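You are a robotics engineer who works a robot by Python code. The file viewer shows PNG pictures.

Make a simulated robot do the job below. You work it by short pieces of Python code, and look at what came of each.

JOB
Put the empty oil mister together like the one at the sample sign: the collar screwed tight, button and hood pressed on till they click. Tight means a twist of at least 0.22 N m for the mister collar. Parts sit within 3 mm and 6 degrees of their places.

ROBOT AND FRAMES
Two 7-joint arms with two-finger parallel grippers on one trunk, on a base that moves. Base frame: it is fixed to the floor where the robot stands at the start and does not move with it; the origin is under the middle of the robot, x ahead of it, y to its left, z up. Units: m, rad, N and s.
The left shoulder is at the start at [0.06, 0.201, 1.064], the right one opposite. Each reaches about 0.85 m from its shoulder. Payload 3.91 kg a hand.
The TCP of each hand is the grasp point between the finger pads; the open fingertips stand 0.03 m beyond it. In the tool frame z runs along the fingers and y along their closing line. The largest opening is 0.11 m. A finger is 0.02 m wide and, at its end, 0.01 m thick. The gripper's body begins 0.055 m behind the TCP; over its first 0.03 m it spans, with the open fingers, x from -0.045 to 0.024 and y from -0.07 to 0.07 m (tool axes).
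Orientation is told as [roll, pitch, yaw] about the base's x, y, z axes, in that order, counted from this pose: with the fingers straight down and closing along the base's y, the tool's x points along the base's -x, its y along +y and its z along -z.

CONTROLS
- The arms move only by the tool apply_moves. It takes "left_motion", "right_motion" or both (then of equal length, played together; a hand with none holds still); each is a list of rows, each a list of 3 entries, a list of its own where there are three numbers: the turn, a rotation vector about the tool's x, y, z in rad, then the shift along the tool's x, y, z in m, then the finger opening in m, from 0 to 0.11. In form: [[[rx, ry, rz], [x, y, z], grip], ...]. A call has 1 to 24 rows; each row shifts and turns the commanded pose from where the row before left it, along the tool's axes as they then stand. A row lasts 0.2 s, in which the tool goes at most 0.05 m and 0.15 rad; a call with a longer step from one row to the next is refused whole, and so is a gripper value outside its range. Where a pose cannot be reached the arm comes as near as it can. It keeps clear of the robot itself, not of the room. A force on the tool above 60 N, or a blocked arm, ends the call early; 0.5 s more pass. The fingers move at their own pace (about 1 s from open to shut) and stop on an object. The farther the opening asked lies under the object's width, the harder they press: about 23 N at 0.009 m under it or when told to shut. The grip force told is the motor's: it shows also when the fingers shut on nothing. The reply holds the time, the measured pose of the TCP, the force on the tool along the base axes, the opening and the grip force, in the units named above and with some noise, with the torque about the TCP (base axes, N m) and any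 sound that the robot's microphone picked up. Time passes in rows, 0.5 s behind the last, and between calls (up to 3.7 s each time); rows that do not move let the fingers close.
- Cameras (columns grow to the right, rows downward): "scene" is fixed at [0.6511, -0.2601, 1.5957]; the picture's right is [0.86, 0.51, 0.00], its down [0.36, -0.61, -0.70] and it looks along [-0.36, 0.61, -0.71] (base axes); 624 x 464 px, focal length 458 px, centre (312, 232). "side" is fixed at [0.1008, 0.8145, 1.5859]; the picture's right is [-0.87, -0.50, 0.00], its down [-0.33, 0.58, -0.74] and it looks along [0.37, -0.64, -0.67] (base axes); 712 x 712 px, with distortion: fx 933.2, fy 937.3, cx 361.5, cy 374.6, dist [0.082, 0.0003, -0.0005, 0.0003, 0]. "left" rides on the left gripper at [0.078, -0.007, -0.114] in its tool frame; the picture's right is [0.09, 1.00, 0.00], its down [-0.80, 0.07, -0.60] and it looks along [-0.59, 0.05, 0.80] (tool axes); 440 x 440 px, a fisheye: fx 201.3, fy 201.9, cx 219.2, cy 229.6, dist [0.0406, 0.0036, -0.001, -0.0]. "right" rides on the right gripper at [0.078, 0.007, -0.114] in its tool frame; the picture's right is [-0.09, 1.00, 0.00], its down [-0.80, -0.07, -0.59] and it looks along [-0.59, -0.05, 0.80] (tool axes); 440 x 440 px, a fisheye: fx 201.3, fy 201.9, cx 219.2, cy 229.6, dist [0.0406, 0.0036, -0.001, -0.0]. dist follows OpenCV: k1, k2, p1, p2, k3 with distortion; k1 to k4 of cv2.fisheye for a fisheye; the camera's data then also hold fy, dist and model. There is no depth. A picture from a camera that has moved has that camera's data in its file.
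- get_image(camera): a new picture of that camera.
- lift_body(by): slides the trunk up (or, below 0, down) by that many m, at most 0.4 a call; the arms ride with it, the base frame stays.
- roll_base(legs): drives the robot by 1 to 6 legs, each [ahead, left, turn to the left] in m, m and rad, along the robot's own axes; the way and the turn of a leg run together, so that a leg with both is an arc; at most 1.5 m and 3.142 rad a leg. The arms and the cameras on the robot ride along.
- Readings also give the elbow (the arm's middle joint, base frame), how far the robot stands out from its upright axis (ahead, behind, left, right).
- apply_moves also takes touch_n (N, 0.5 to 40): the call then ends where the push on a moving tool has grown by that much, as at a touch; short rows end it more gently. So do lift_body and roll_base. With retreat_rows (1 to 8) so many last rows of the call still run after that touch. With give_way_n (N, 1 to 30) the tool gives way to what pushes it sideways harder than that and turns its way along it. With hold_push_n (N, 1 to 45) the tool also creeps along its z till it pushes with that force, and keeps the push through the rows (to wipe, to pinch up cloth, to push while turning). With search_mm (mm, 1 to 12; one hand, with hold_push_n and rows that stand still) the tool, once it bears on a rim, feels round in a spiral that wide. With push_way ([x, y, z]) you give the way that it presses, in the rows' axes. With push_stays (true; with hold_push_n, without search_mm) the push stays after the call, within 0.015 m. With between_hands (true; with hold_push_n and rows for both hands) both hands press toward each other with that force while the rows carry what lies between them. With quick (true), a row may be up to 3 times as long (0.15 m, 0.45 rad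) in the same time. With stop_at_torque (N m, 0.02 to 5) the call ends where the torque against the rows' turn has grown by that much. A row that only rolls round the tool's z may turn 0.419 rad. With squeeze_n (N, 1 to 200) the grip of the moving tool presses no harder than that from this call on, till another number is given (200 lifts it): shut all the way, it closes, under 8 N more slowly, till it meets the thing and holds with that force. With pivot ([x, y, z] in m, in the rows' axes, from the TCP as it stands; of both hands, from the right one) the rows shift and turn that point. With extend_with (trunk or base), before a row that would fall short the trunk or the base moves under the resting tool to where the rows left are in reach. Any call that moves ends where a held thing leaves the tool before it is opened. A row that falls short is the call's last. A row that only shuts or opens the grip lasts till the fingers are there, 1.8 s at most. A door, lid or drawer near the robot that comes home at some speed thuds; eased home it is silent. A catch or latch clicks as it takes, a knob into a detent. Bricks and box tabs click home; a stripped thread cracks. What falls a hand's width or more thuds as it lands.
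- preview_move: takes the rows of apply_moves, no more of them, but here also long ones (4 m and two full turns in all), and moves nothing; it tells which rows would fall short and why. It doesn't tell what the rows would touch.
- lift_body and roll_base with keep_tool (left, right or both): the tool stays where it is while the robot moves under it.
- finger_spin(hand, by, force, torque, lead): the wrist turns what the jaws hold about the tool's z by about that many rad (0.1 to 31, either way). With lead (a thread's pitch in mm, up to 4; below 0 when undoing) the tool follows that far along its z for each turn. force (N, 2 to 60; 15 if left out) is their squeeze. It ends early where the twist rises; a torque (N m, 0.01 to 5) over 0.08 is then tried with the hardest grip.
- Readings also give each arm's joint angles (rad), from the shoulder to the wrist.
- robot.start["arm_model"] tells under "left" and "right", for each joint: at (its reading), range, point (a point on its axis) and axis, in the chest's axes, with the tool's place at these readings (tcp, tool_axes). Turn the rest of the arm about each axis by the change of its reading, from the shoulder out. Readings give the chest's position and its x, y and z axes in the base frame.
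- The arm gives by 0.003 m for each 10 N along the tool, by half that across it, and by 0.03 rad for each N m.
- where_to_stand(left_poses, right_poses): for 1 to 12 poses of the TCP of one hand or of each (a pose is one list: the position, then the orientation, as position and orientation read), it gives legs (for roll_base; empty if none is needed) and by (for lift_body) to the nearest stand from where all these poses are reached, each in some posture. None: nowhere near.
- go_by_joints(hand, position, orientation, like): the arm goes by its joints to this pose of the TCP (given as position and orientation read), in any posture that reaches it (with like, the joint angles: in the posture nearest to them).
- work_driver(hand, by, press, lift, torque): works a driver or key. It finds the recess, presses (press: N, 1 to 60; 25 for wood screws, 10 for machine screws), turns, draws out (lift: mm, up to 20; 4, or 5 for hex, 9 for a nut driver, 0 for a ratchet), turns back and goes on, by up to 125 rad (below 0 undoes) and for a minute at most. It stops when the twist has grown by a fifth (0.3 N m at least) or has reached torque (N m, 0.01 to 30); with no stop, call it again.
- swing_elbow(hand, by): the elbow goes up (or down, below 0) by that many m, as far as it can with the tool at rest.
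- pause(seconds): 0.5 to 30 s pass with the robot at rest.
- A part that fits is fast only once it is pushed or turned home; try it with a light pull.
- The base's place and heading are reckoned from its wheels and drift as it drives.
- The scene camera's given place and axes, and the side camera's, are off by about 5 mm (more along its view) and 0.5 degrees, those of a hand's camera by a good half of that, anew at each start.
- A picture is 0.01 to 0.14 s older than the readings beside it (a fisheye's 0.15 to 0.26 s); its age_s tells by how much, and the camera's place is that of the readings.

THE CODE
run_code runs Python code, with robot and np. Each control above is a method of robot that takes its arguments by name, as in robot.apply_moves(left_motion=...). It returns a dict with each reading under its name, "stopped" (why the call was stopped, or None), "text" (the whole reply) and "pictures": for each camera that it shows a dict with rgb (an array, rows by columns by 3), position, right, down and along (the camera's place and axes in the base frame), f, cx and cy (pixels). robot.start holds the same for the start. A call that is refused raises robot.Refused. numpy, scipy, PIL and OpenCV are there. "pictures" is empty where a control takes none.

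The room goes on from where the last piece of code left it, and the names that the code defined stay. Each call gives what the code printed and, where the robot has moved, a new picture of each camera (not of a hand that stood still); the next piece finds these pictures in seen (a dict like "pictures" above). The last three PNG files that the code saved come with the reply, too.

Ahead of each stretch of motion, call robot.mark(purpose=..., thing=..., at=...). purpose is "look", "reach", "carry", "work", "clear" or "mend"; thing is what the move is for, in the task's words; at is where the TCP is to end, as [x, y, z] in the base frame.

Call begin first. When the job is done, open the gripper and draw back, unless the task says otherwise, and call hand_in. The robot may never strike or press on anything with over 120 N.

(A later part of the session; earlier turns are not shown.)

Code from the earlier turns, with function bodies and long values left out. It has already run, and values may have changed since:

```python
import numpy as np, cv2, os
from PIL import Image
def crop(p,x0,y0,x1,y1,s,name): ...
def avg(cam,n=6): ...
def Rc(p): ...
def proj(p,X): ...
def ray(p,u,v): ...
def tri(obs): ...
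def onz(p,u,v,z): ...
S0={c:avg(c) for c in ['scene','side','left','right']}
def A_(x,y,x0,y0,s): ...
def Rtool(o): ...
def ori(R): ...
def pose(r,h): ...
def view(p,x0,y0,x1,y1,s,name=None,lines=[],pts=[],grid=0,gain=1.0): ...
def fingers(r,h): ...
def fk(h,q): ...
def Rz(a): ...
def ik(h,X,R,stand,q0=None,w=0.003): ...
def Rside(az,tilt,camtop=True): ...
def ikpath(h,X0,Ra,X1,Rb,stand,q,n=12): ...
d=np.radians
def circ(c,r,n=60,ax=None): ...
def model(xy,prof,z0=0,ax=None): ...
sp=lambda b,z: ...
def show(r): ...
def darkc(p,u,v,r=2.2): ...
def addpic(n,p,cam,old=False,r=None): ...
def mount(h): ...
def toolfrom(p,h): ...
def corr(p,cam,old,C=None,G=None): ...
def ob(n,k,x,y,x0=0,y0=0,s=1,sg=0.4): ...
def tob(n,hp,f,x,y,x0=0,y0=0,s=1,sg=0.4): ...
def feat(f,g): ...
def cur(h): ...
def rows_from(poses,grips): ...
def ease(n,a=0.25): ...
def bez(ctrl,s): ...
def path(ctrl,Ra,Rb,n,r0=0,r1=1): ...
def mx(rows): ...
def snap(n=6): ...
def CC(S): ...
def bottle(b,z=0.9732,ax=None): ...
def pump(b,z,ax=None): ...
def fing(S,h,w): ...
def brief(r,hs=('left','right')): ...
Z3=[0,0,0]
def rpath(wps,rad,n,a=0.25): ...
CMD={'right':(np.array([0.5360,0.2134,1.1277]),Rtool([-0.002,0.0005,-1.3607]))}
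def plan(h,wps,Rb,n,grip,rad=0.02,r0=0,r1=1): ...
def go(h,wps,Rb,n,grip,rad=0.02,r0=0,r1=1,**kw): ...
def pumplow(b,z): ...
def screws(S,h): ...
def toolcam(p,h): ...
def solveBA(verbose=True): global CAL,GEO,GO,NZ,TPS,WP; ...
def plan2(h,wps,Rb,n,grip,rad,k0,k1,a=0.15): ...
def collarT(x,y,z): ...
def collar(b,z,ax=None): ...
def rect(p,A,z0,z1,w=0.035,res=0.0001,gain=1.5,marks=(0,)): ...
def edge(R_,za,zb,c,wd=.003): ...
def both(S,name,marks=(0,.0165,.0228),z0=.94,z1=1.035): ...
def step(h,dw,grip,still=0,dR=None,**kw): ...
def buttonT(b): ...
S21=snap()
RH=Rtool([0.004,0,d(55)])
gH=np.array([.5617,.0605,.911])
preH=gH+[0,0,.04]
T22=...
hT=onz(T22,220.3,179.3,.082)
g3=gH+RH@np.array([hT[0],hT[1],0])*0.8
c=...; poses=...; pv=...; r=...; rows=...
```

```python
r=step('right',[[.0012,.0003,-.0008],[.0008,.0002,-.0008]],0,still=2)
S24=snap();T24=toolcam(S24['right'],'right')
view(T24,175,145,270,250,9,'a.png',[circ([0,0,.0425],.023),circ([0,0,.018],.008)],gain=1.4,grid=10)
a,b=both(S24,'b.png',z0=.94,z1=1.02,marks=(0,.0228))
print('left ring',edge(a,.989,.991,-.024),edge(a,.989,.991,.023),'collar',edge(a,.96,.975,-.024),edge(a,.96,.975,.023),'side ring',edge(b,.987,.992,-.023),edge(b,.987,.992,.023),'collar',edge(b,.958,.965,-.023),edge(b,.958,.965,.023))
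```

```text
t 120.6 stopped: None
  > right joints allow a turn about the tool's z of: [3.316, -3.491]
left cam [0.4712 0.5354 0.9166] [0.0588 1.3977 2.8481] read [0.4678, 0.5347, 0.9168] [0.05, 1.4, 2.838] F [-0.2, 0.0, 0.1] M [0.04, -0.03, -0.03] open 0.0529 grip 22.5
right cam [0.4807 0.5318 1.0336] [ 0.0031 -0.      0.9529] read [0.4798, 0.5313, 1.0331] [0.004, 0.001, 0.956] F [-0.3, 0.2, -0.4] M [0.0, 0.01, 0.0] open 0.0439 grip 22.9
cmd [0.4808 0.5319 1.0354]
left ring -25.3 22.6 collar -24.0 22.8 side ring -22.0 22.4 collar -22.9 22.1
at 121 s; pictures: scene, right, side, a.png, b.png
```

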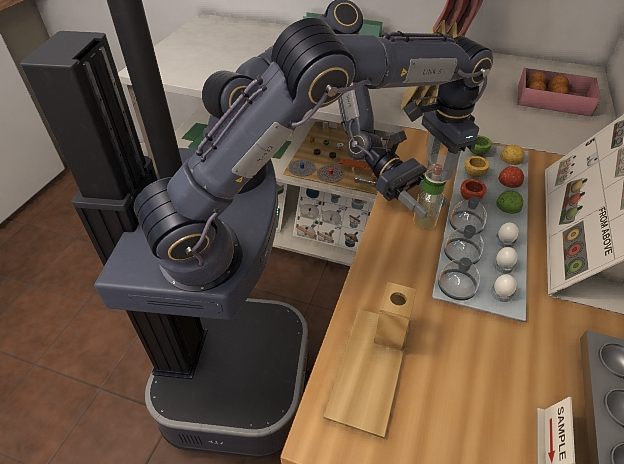

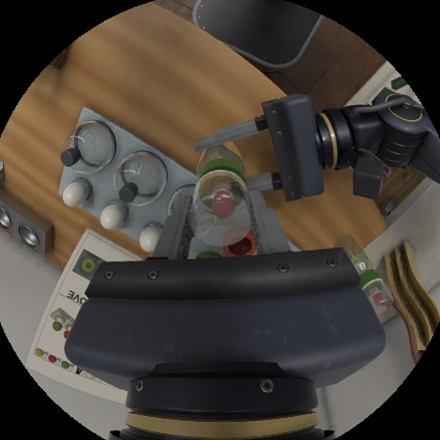

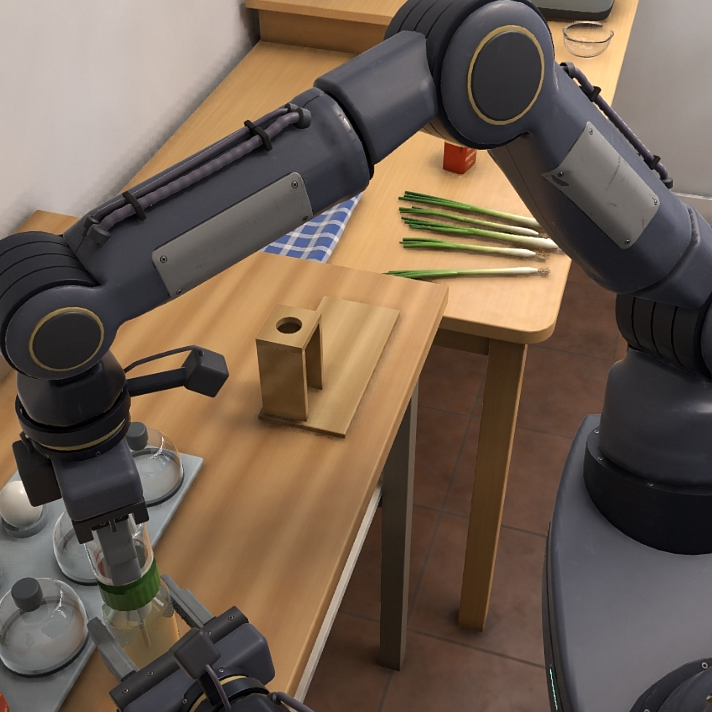

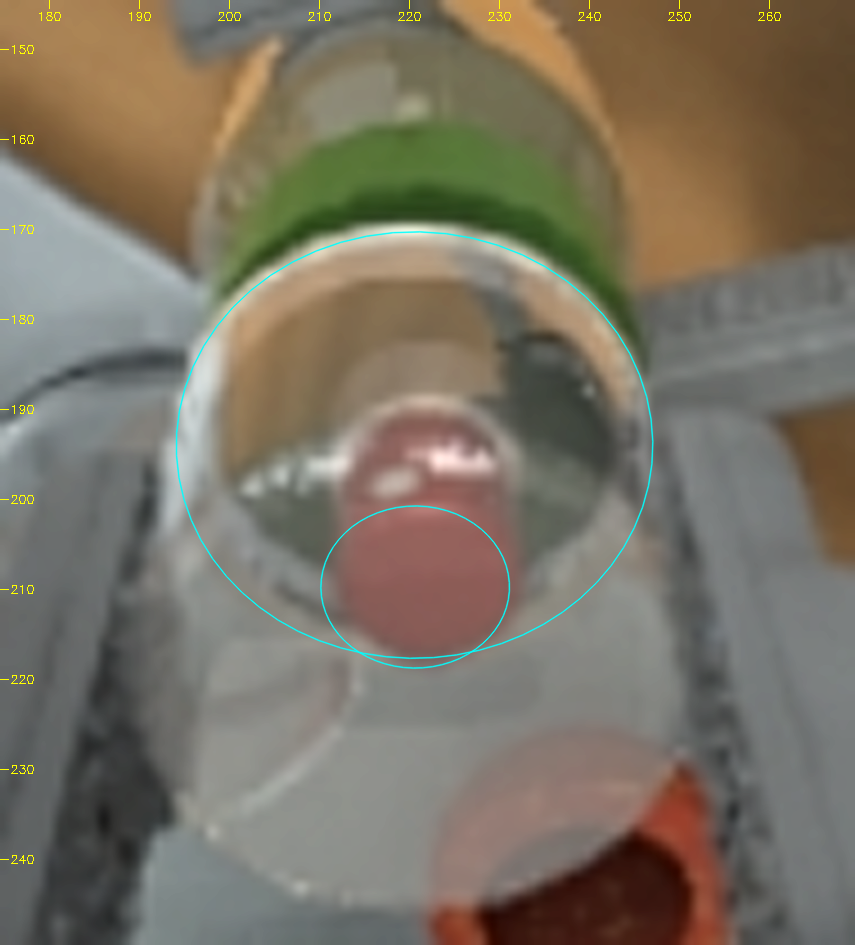

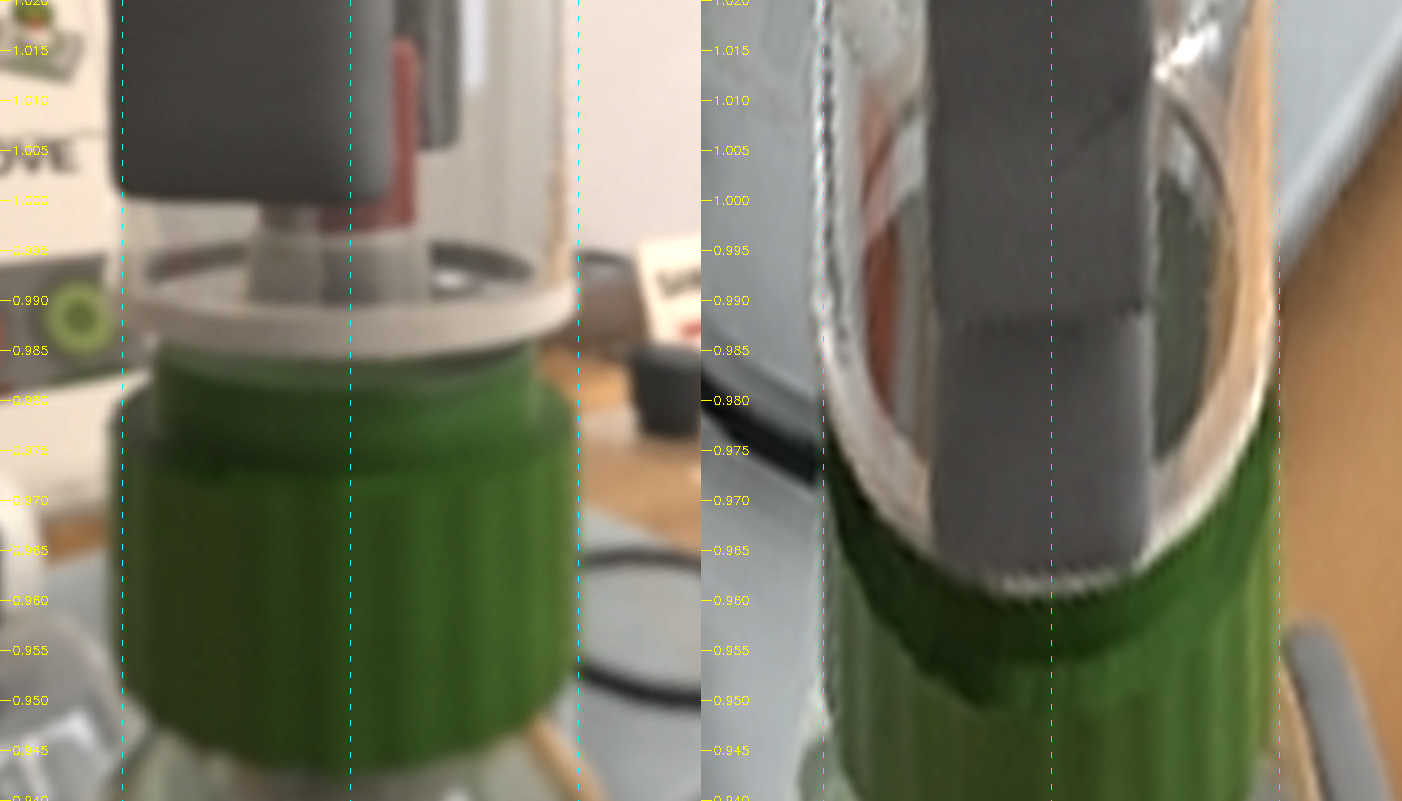

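```python
robot.mark(purpose='work',thing='mister hood',at=(CMD['right'][0]+[-.0013,0,-.011]).tolist())
c0=CMD['right'][0].copy()
r=step('right',[[-.0013,0,-.0005],[0,0,-.0015]]+[[0,0,-.002]]*6,0,touch_n=12)
S25=snap();a,b=both(S25,'b.png',z0=.94,z1=1.03,marks=(0,.0228))
```

```text
t 122.6 stopped: None
  > right joints allow a turn about the tool's z of: [3.316, -3.491]
  > heard: snap
left cam [0.4711 0.5354 0.9166] [0.0448 1.3975 2.8342] read [0.4678, 0.5346, 0.9167] [0.034, 1.397, 2.823] F [1.2, 1.2, -0.7] M [0.16, -0.02, -0.01] open 0.0529 grip 22.9
right cam [0.4808 0.5324 1.0236] [-0.0031  0.0062  0.9535] read [0.4782, 0.5319, 1.0246] [-0.002, 0.003, 0.954] F [0.4, -2.2, 9.1] M [-0.27, -0.08, 0.01] open 0.0439 grip 22.2
cmd [0.4795 0.5319 1.0214]
at 123 s; pictures: scene, right, side, b.png
```

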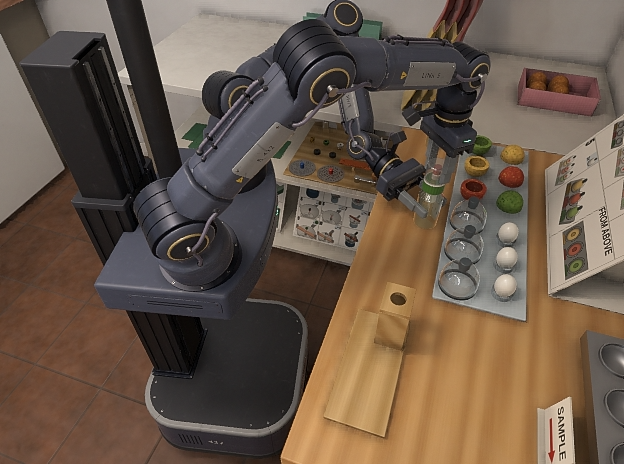

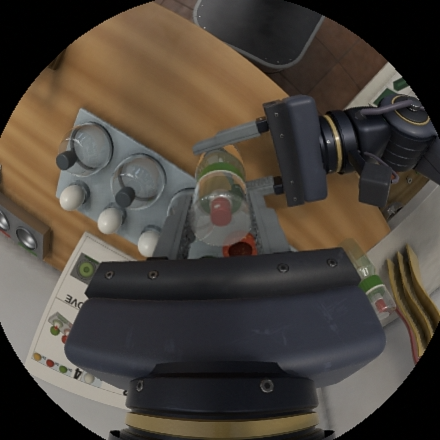

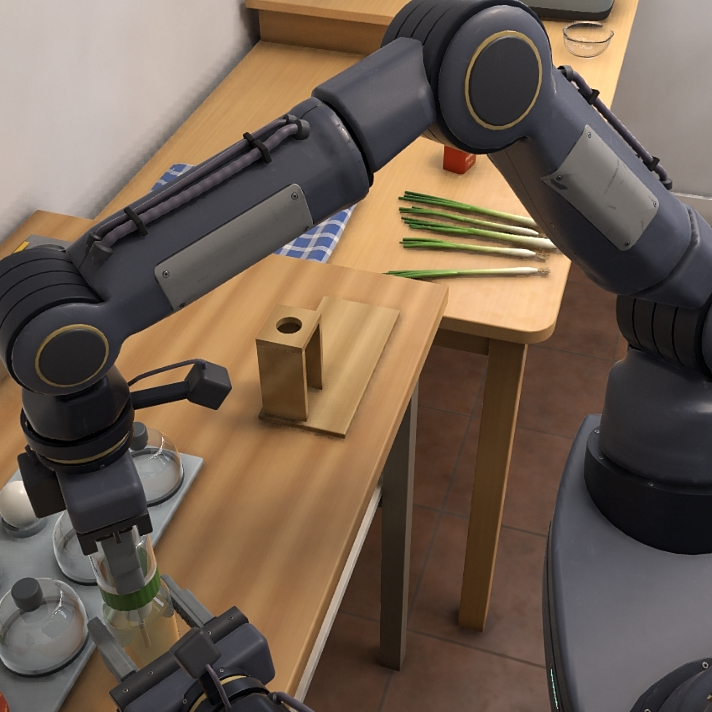

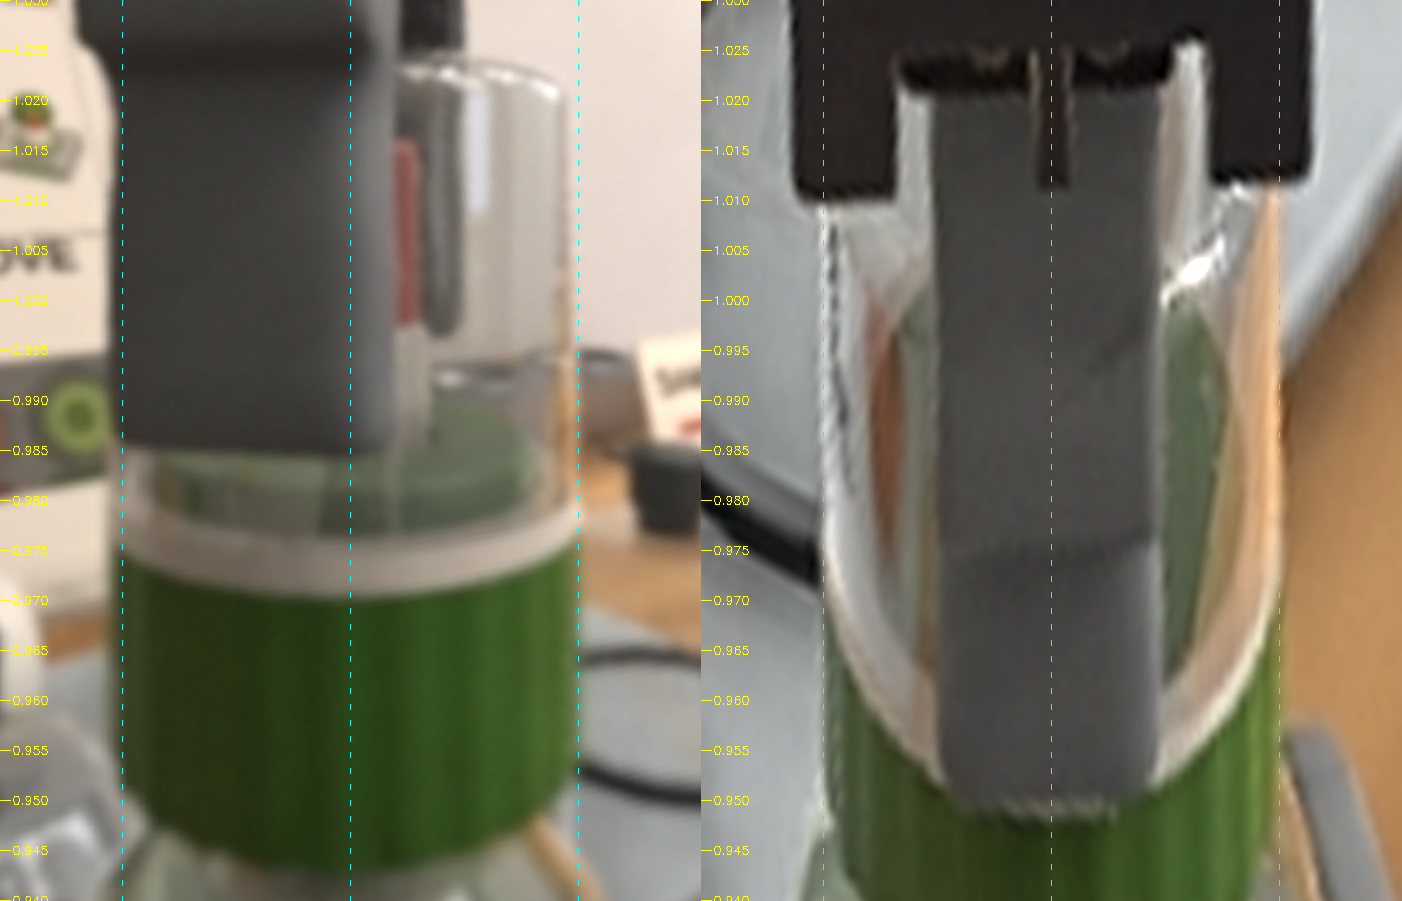

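```python
r=step('right',[[0,-.0003,.002],[0,0,.002],[0,0,.001]],0,still=3)
fz=r['right_force'][2]
if fz>-1.3:
    r=step('right',[[0,0,min(.002,(fz+2.5)*.0004)]],0,still=3)
S26=snap();a,b=both(S26,'b.png',z0=.94,z1=1.03,marks=(0,.0228))
```

```text
t 123.9 stopped: None
  > right joints allow a turn about the tool's z of: [3.316, -3.491]
left cam [0.4685 0.5338 0.9161] [0.0239 1.3944 2.8143] read [0.4678, 0.5345, 0.917] [0.022, 1.395, 2.811] F [0.0, -1.7, -0.4] M [0.17, 0.03, 0.02] open 0.0529 grip 22.5
right cam [0.4794 0.5314 1.0236] [0.0009 0.0048 0.9535] read [0.4785, 0.5315, 1.025] [0.002, 0.003, 0.955] F [0.0, 2.2, -2.9] M [-0.09, -0.05, 0.0] open 0.0439 grip 23.4
cmd [0.4795 0.5316 1.0264]
at 124 s; pictures: scene, side, b.png
```

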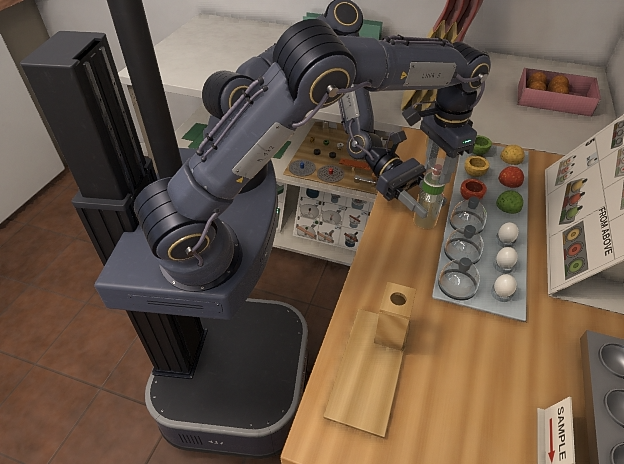

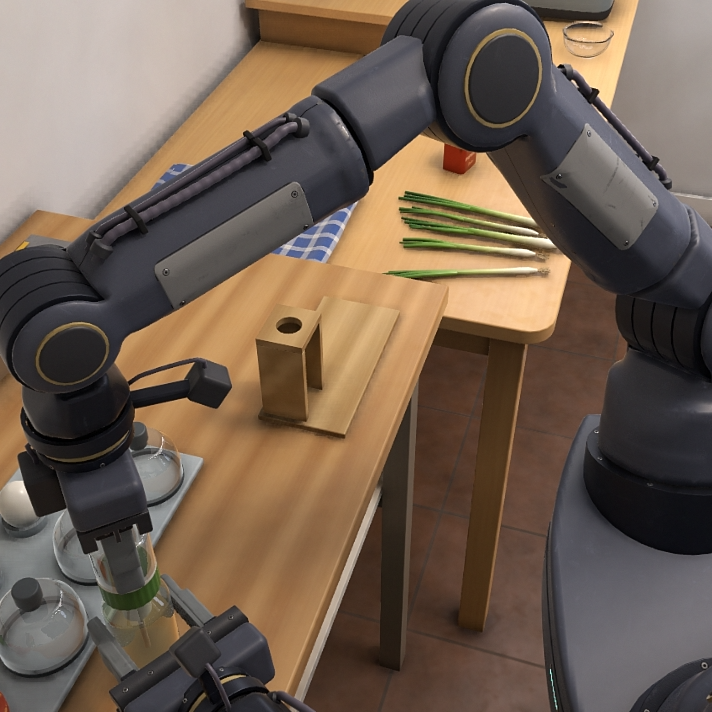

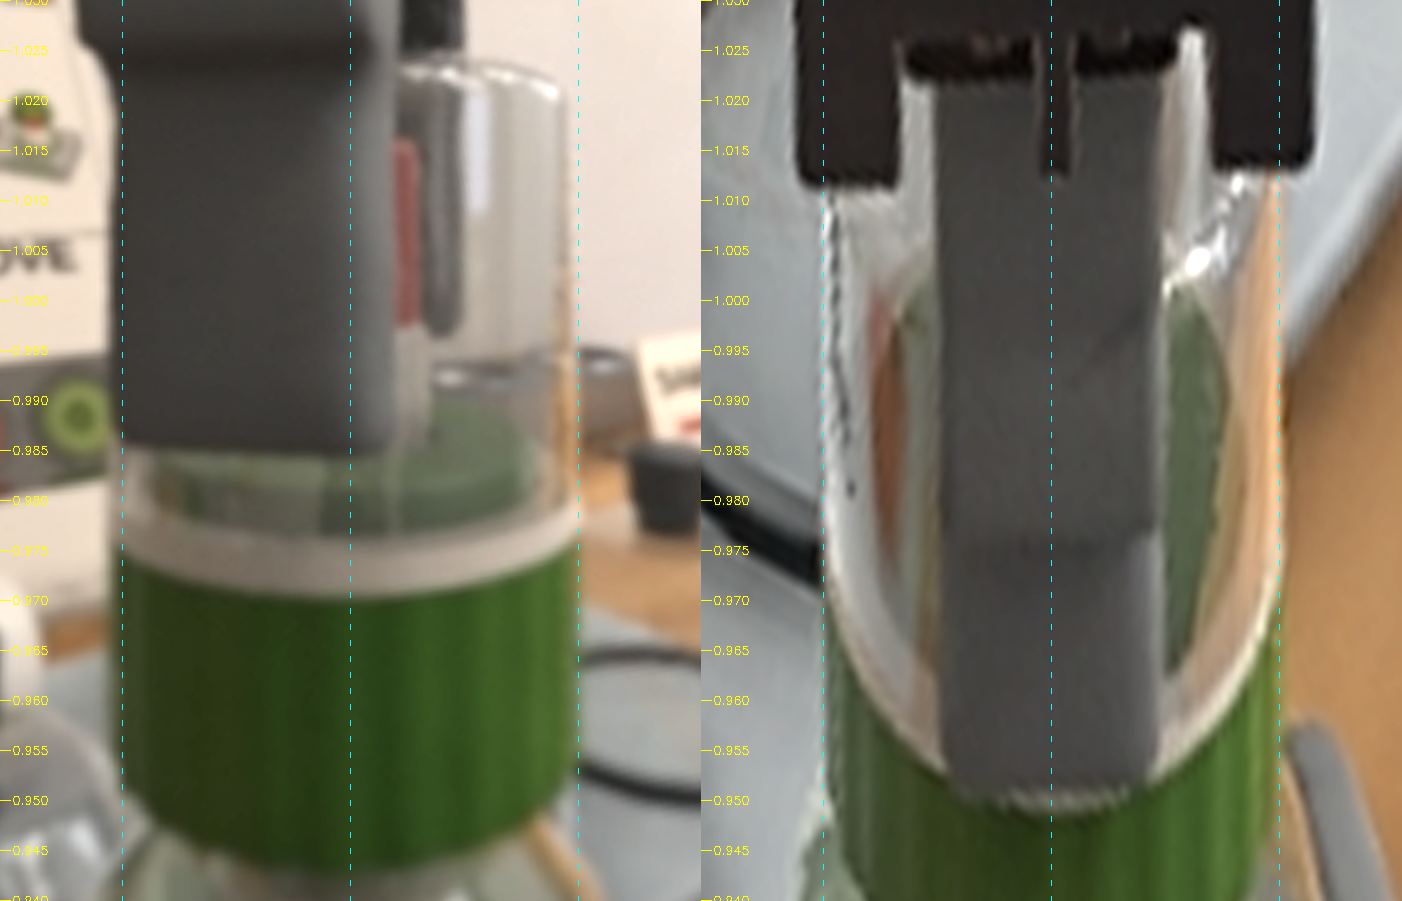

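```python
c=CMD['right'][0];endR=np.array([0.45,0.42,1.13])
robot.mark(purpose='clear',thing='assembled oil mister',at=endR.tolist())
r=robot.apply_moves(right_motion=[[Z3,Z3,0.068],[Z3,Z3,0.068]],left_motion=[[Z3,Z3,0.0],[Z3,Z3,0.074]]);brief(r)
if r['left_opening']>0.068 and r['right_opening']>0.062:
    n=11
    poses,rowsR=plan2('right',[[c[0],c[1],1.11],endR],RH,n,.068,[(.035,.04)],1,9,a=.3)
    tl,Rl=cur('left');rowsL=rows_from(path([tl,tl-0.125*Rl[:,2]],Rl,Rl,n),[.074]*n)
    print(robot.preview_move(left_motion=rowsL,right_motion=rowsR)['text'])
    r=robot.apply_moves(left_motion=rowsL,right_motion=rowsR);CMD['right']=poses[-1];brief(r)
    S27=snap();C27=CC(S27)
    a=view(C27['side'],75,500,205,690,5,gain=1.2);b=view(C27['left'],160,35,290,225,5,gain=1.4);Image.fromarray(np.hstack([a,b])).save('a.png')
    Image.fromarray(np.hstack([view(S0['scene'],370,60,540,330,4),view(S27['scene'],370,60,540,330,4)])).save('b.png')
```

```text
t 125.5 stopped: None
  > left joints allow a turn about the tool's z of: [3.84, -4.538]
  > right joints allow a turn about the tool's z of: [3.316, -3.491]
left cam [0.4678 0.5347 0.917 ] [0.0661 1.3981 2.8569] read [0.4678, 0.5349, 0.917] [0.058, 1.398, 2.848] F [-0.3, 0.9, 0.8] M [0.01, -0.01, -0.01] open 0.0737 grip 0.1
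right cam [0.4797 0.5311 1.0262] [0.0025 0.0042 0.9544] read [0.4783, 0.5307, 1.0254] [0.0, 0.005, 0.955] F [0.5, -0.9, -0.4] M [-0.01, 0.02, 0.0] open 0.0674 grip 0.1
every row is in reach
t 128.2 stopped: None
  > left joints allow a turn about the tool's z of: [2.793, -4.538]
  > right joints allow a turn about the tool's z of: [3.84, -3.316]
left cam [0.3539 0.5761 0.9376] [0.0621 1.3979 2.854 ] read [0.3513, 0.5755, 0.938] [0.058, 1.398, 2.846] F [-0.1, 0.2, 0.1] M [0.01, 0.02, 0.03] open 0.0737 grip 0.1
right cam [0.4496 0.4216 1.1279] [0.0006 0.0033 0.9526] read [0.4491, 0.4208, 1.1274] [0.002, 0.005, 0.955] F [0.0, 0.2, 0.0] M [0.01, -0.04, -0.01] open 0.0674 grip 0.1
at 128 s; pictures: scene, right, left, side, a.png, b.png
```

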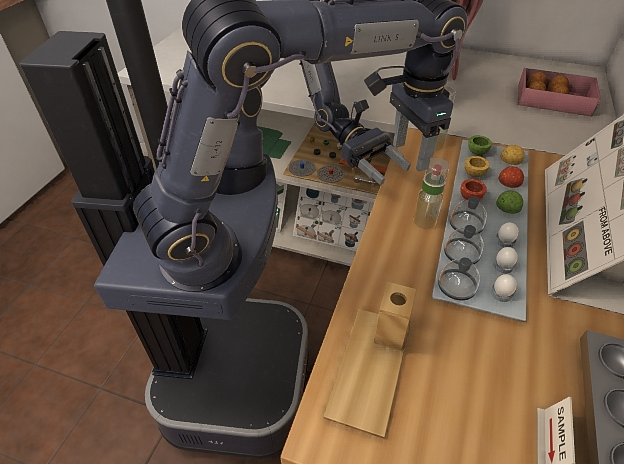

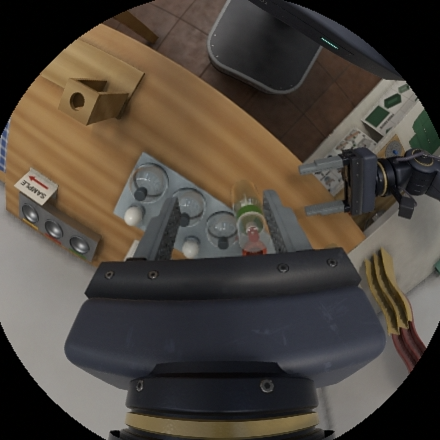

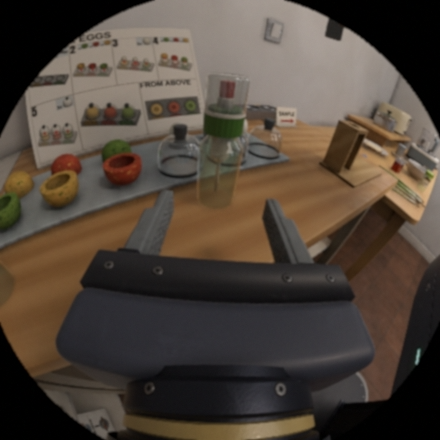

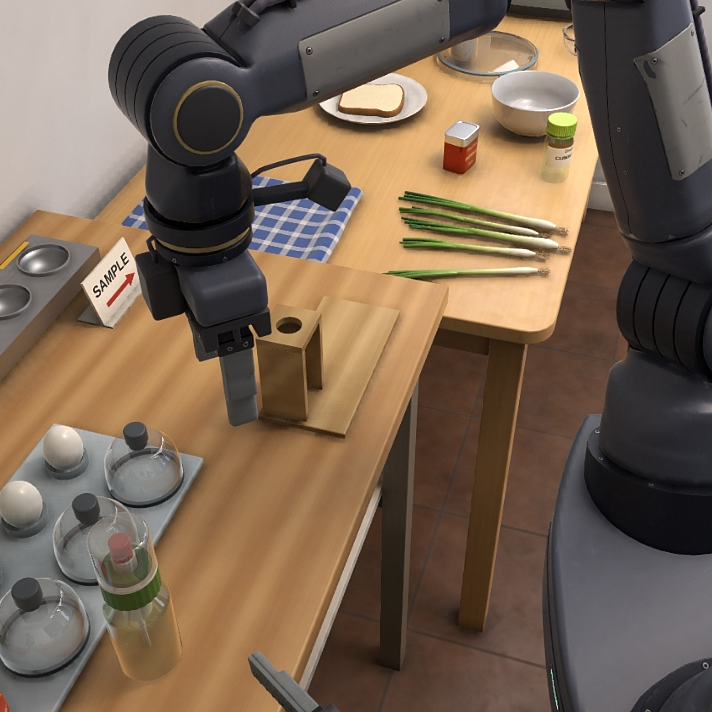

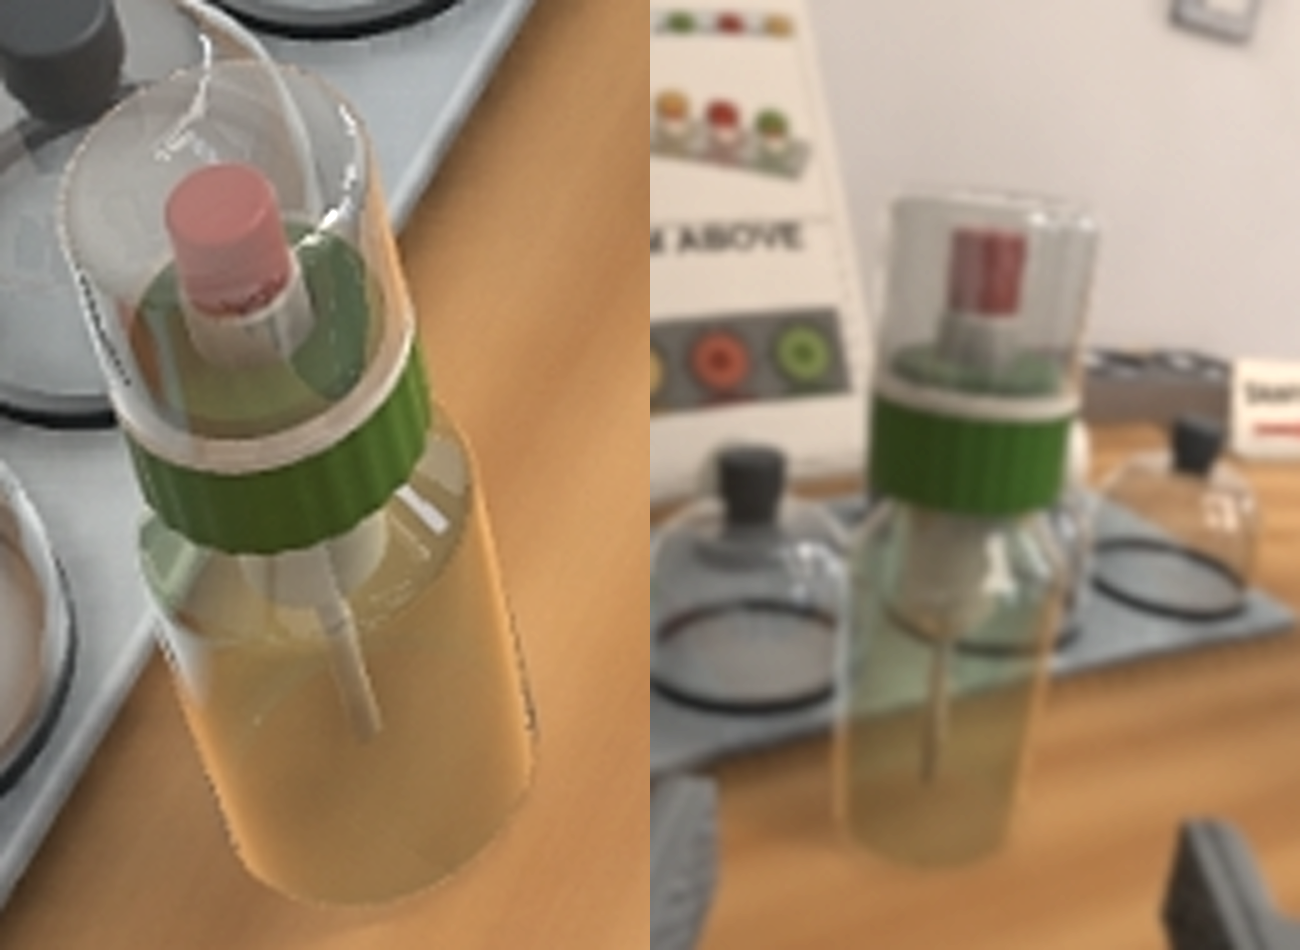

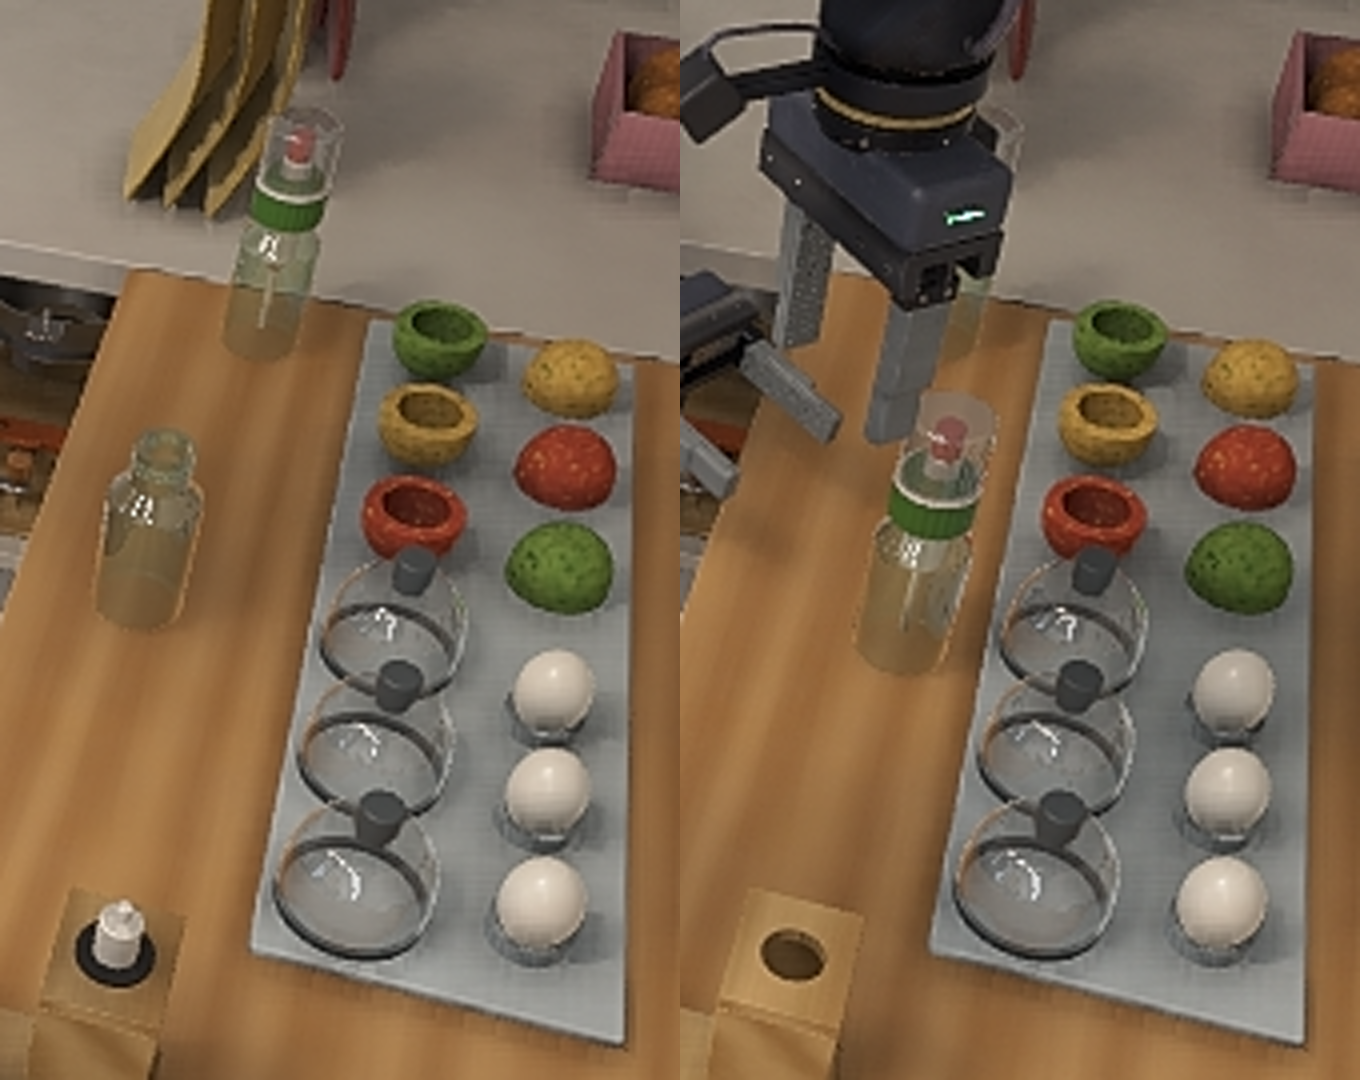

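Request:
hand_in()

```text
Handed in.
```

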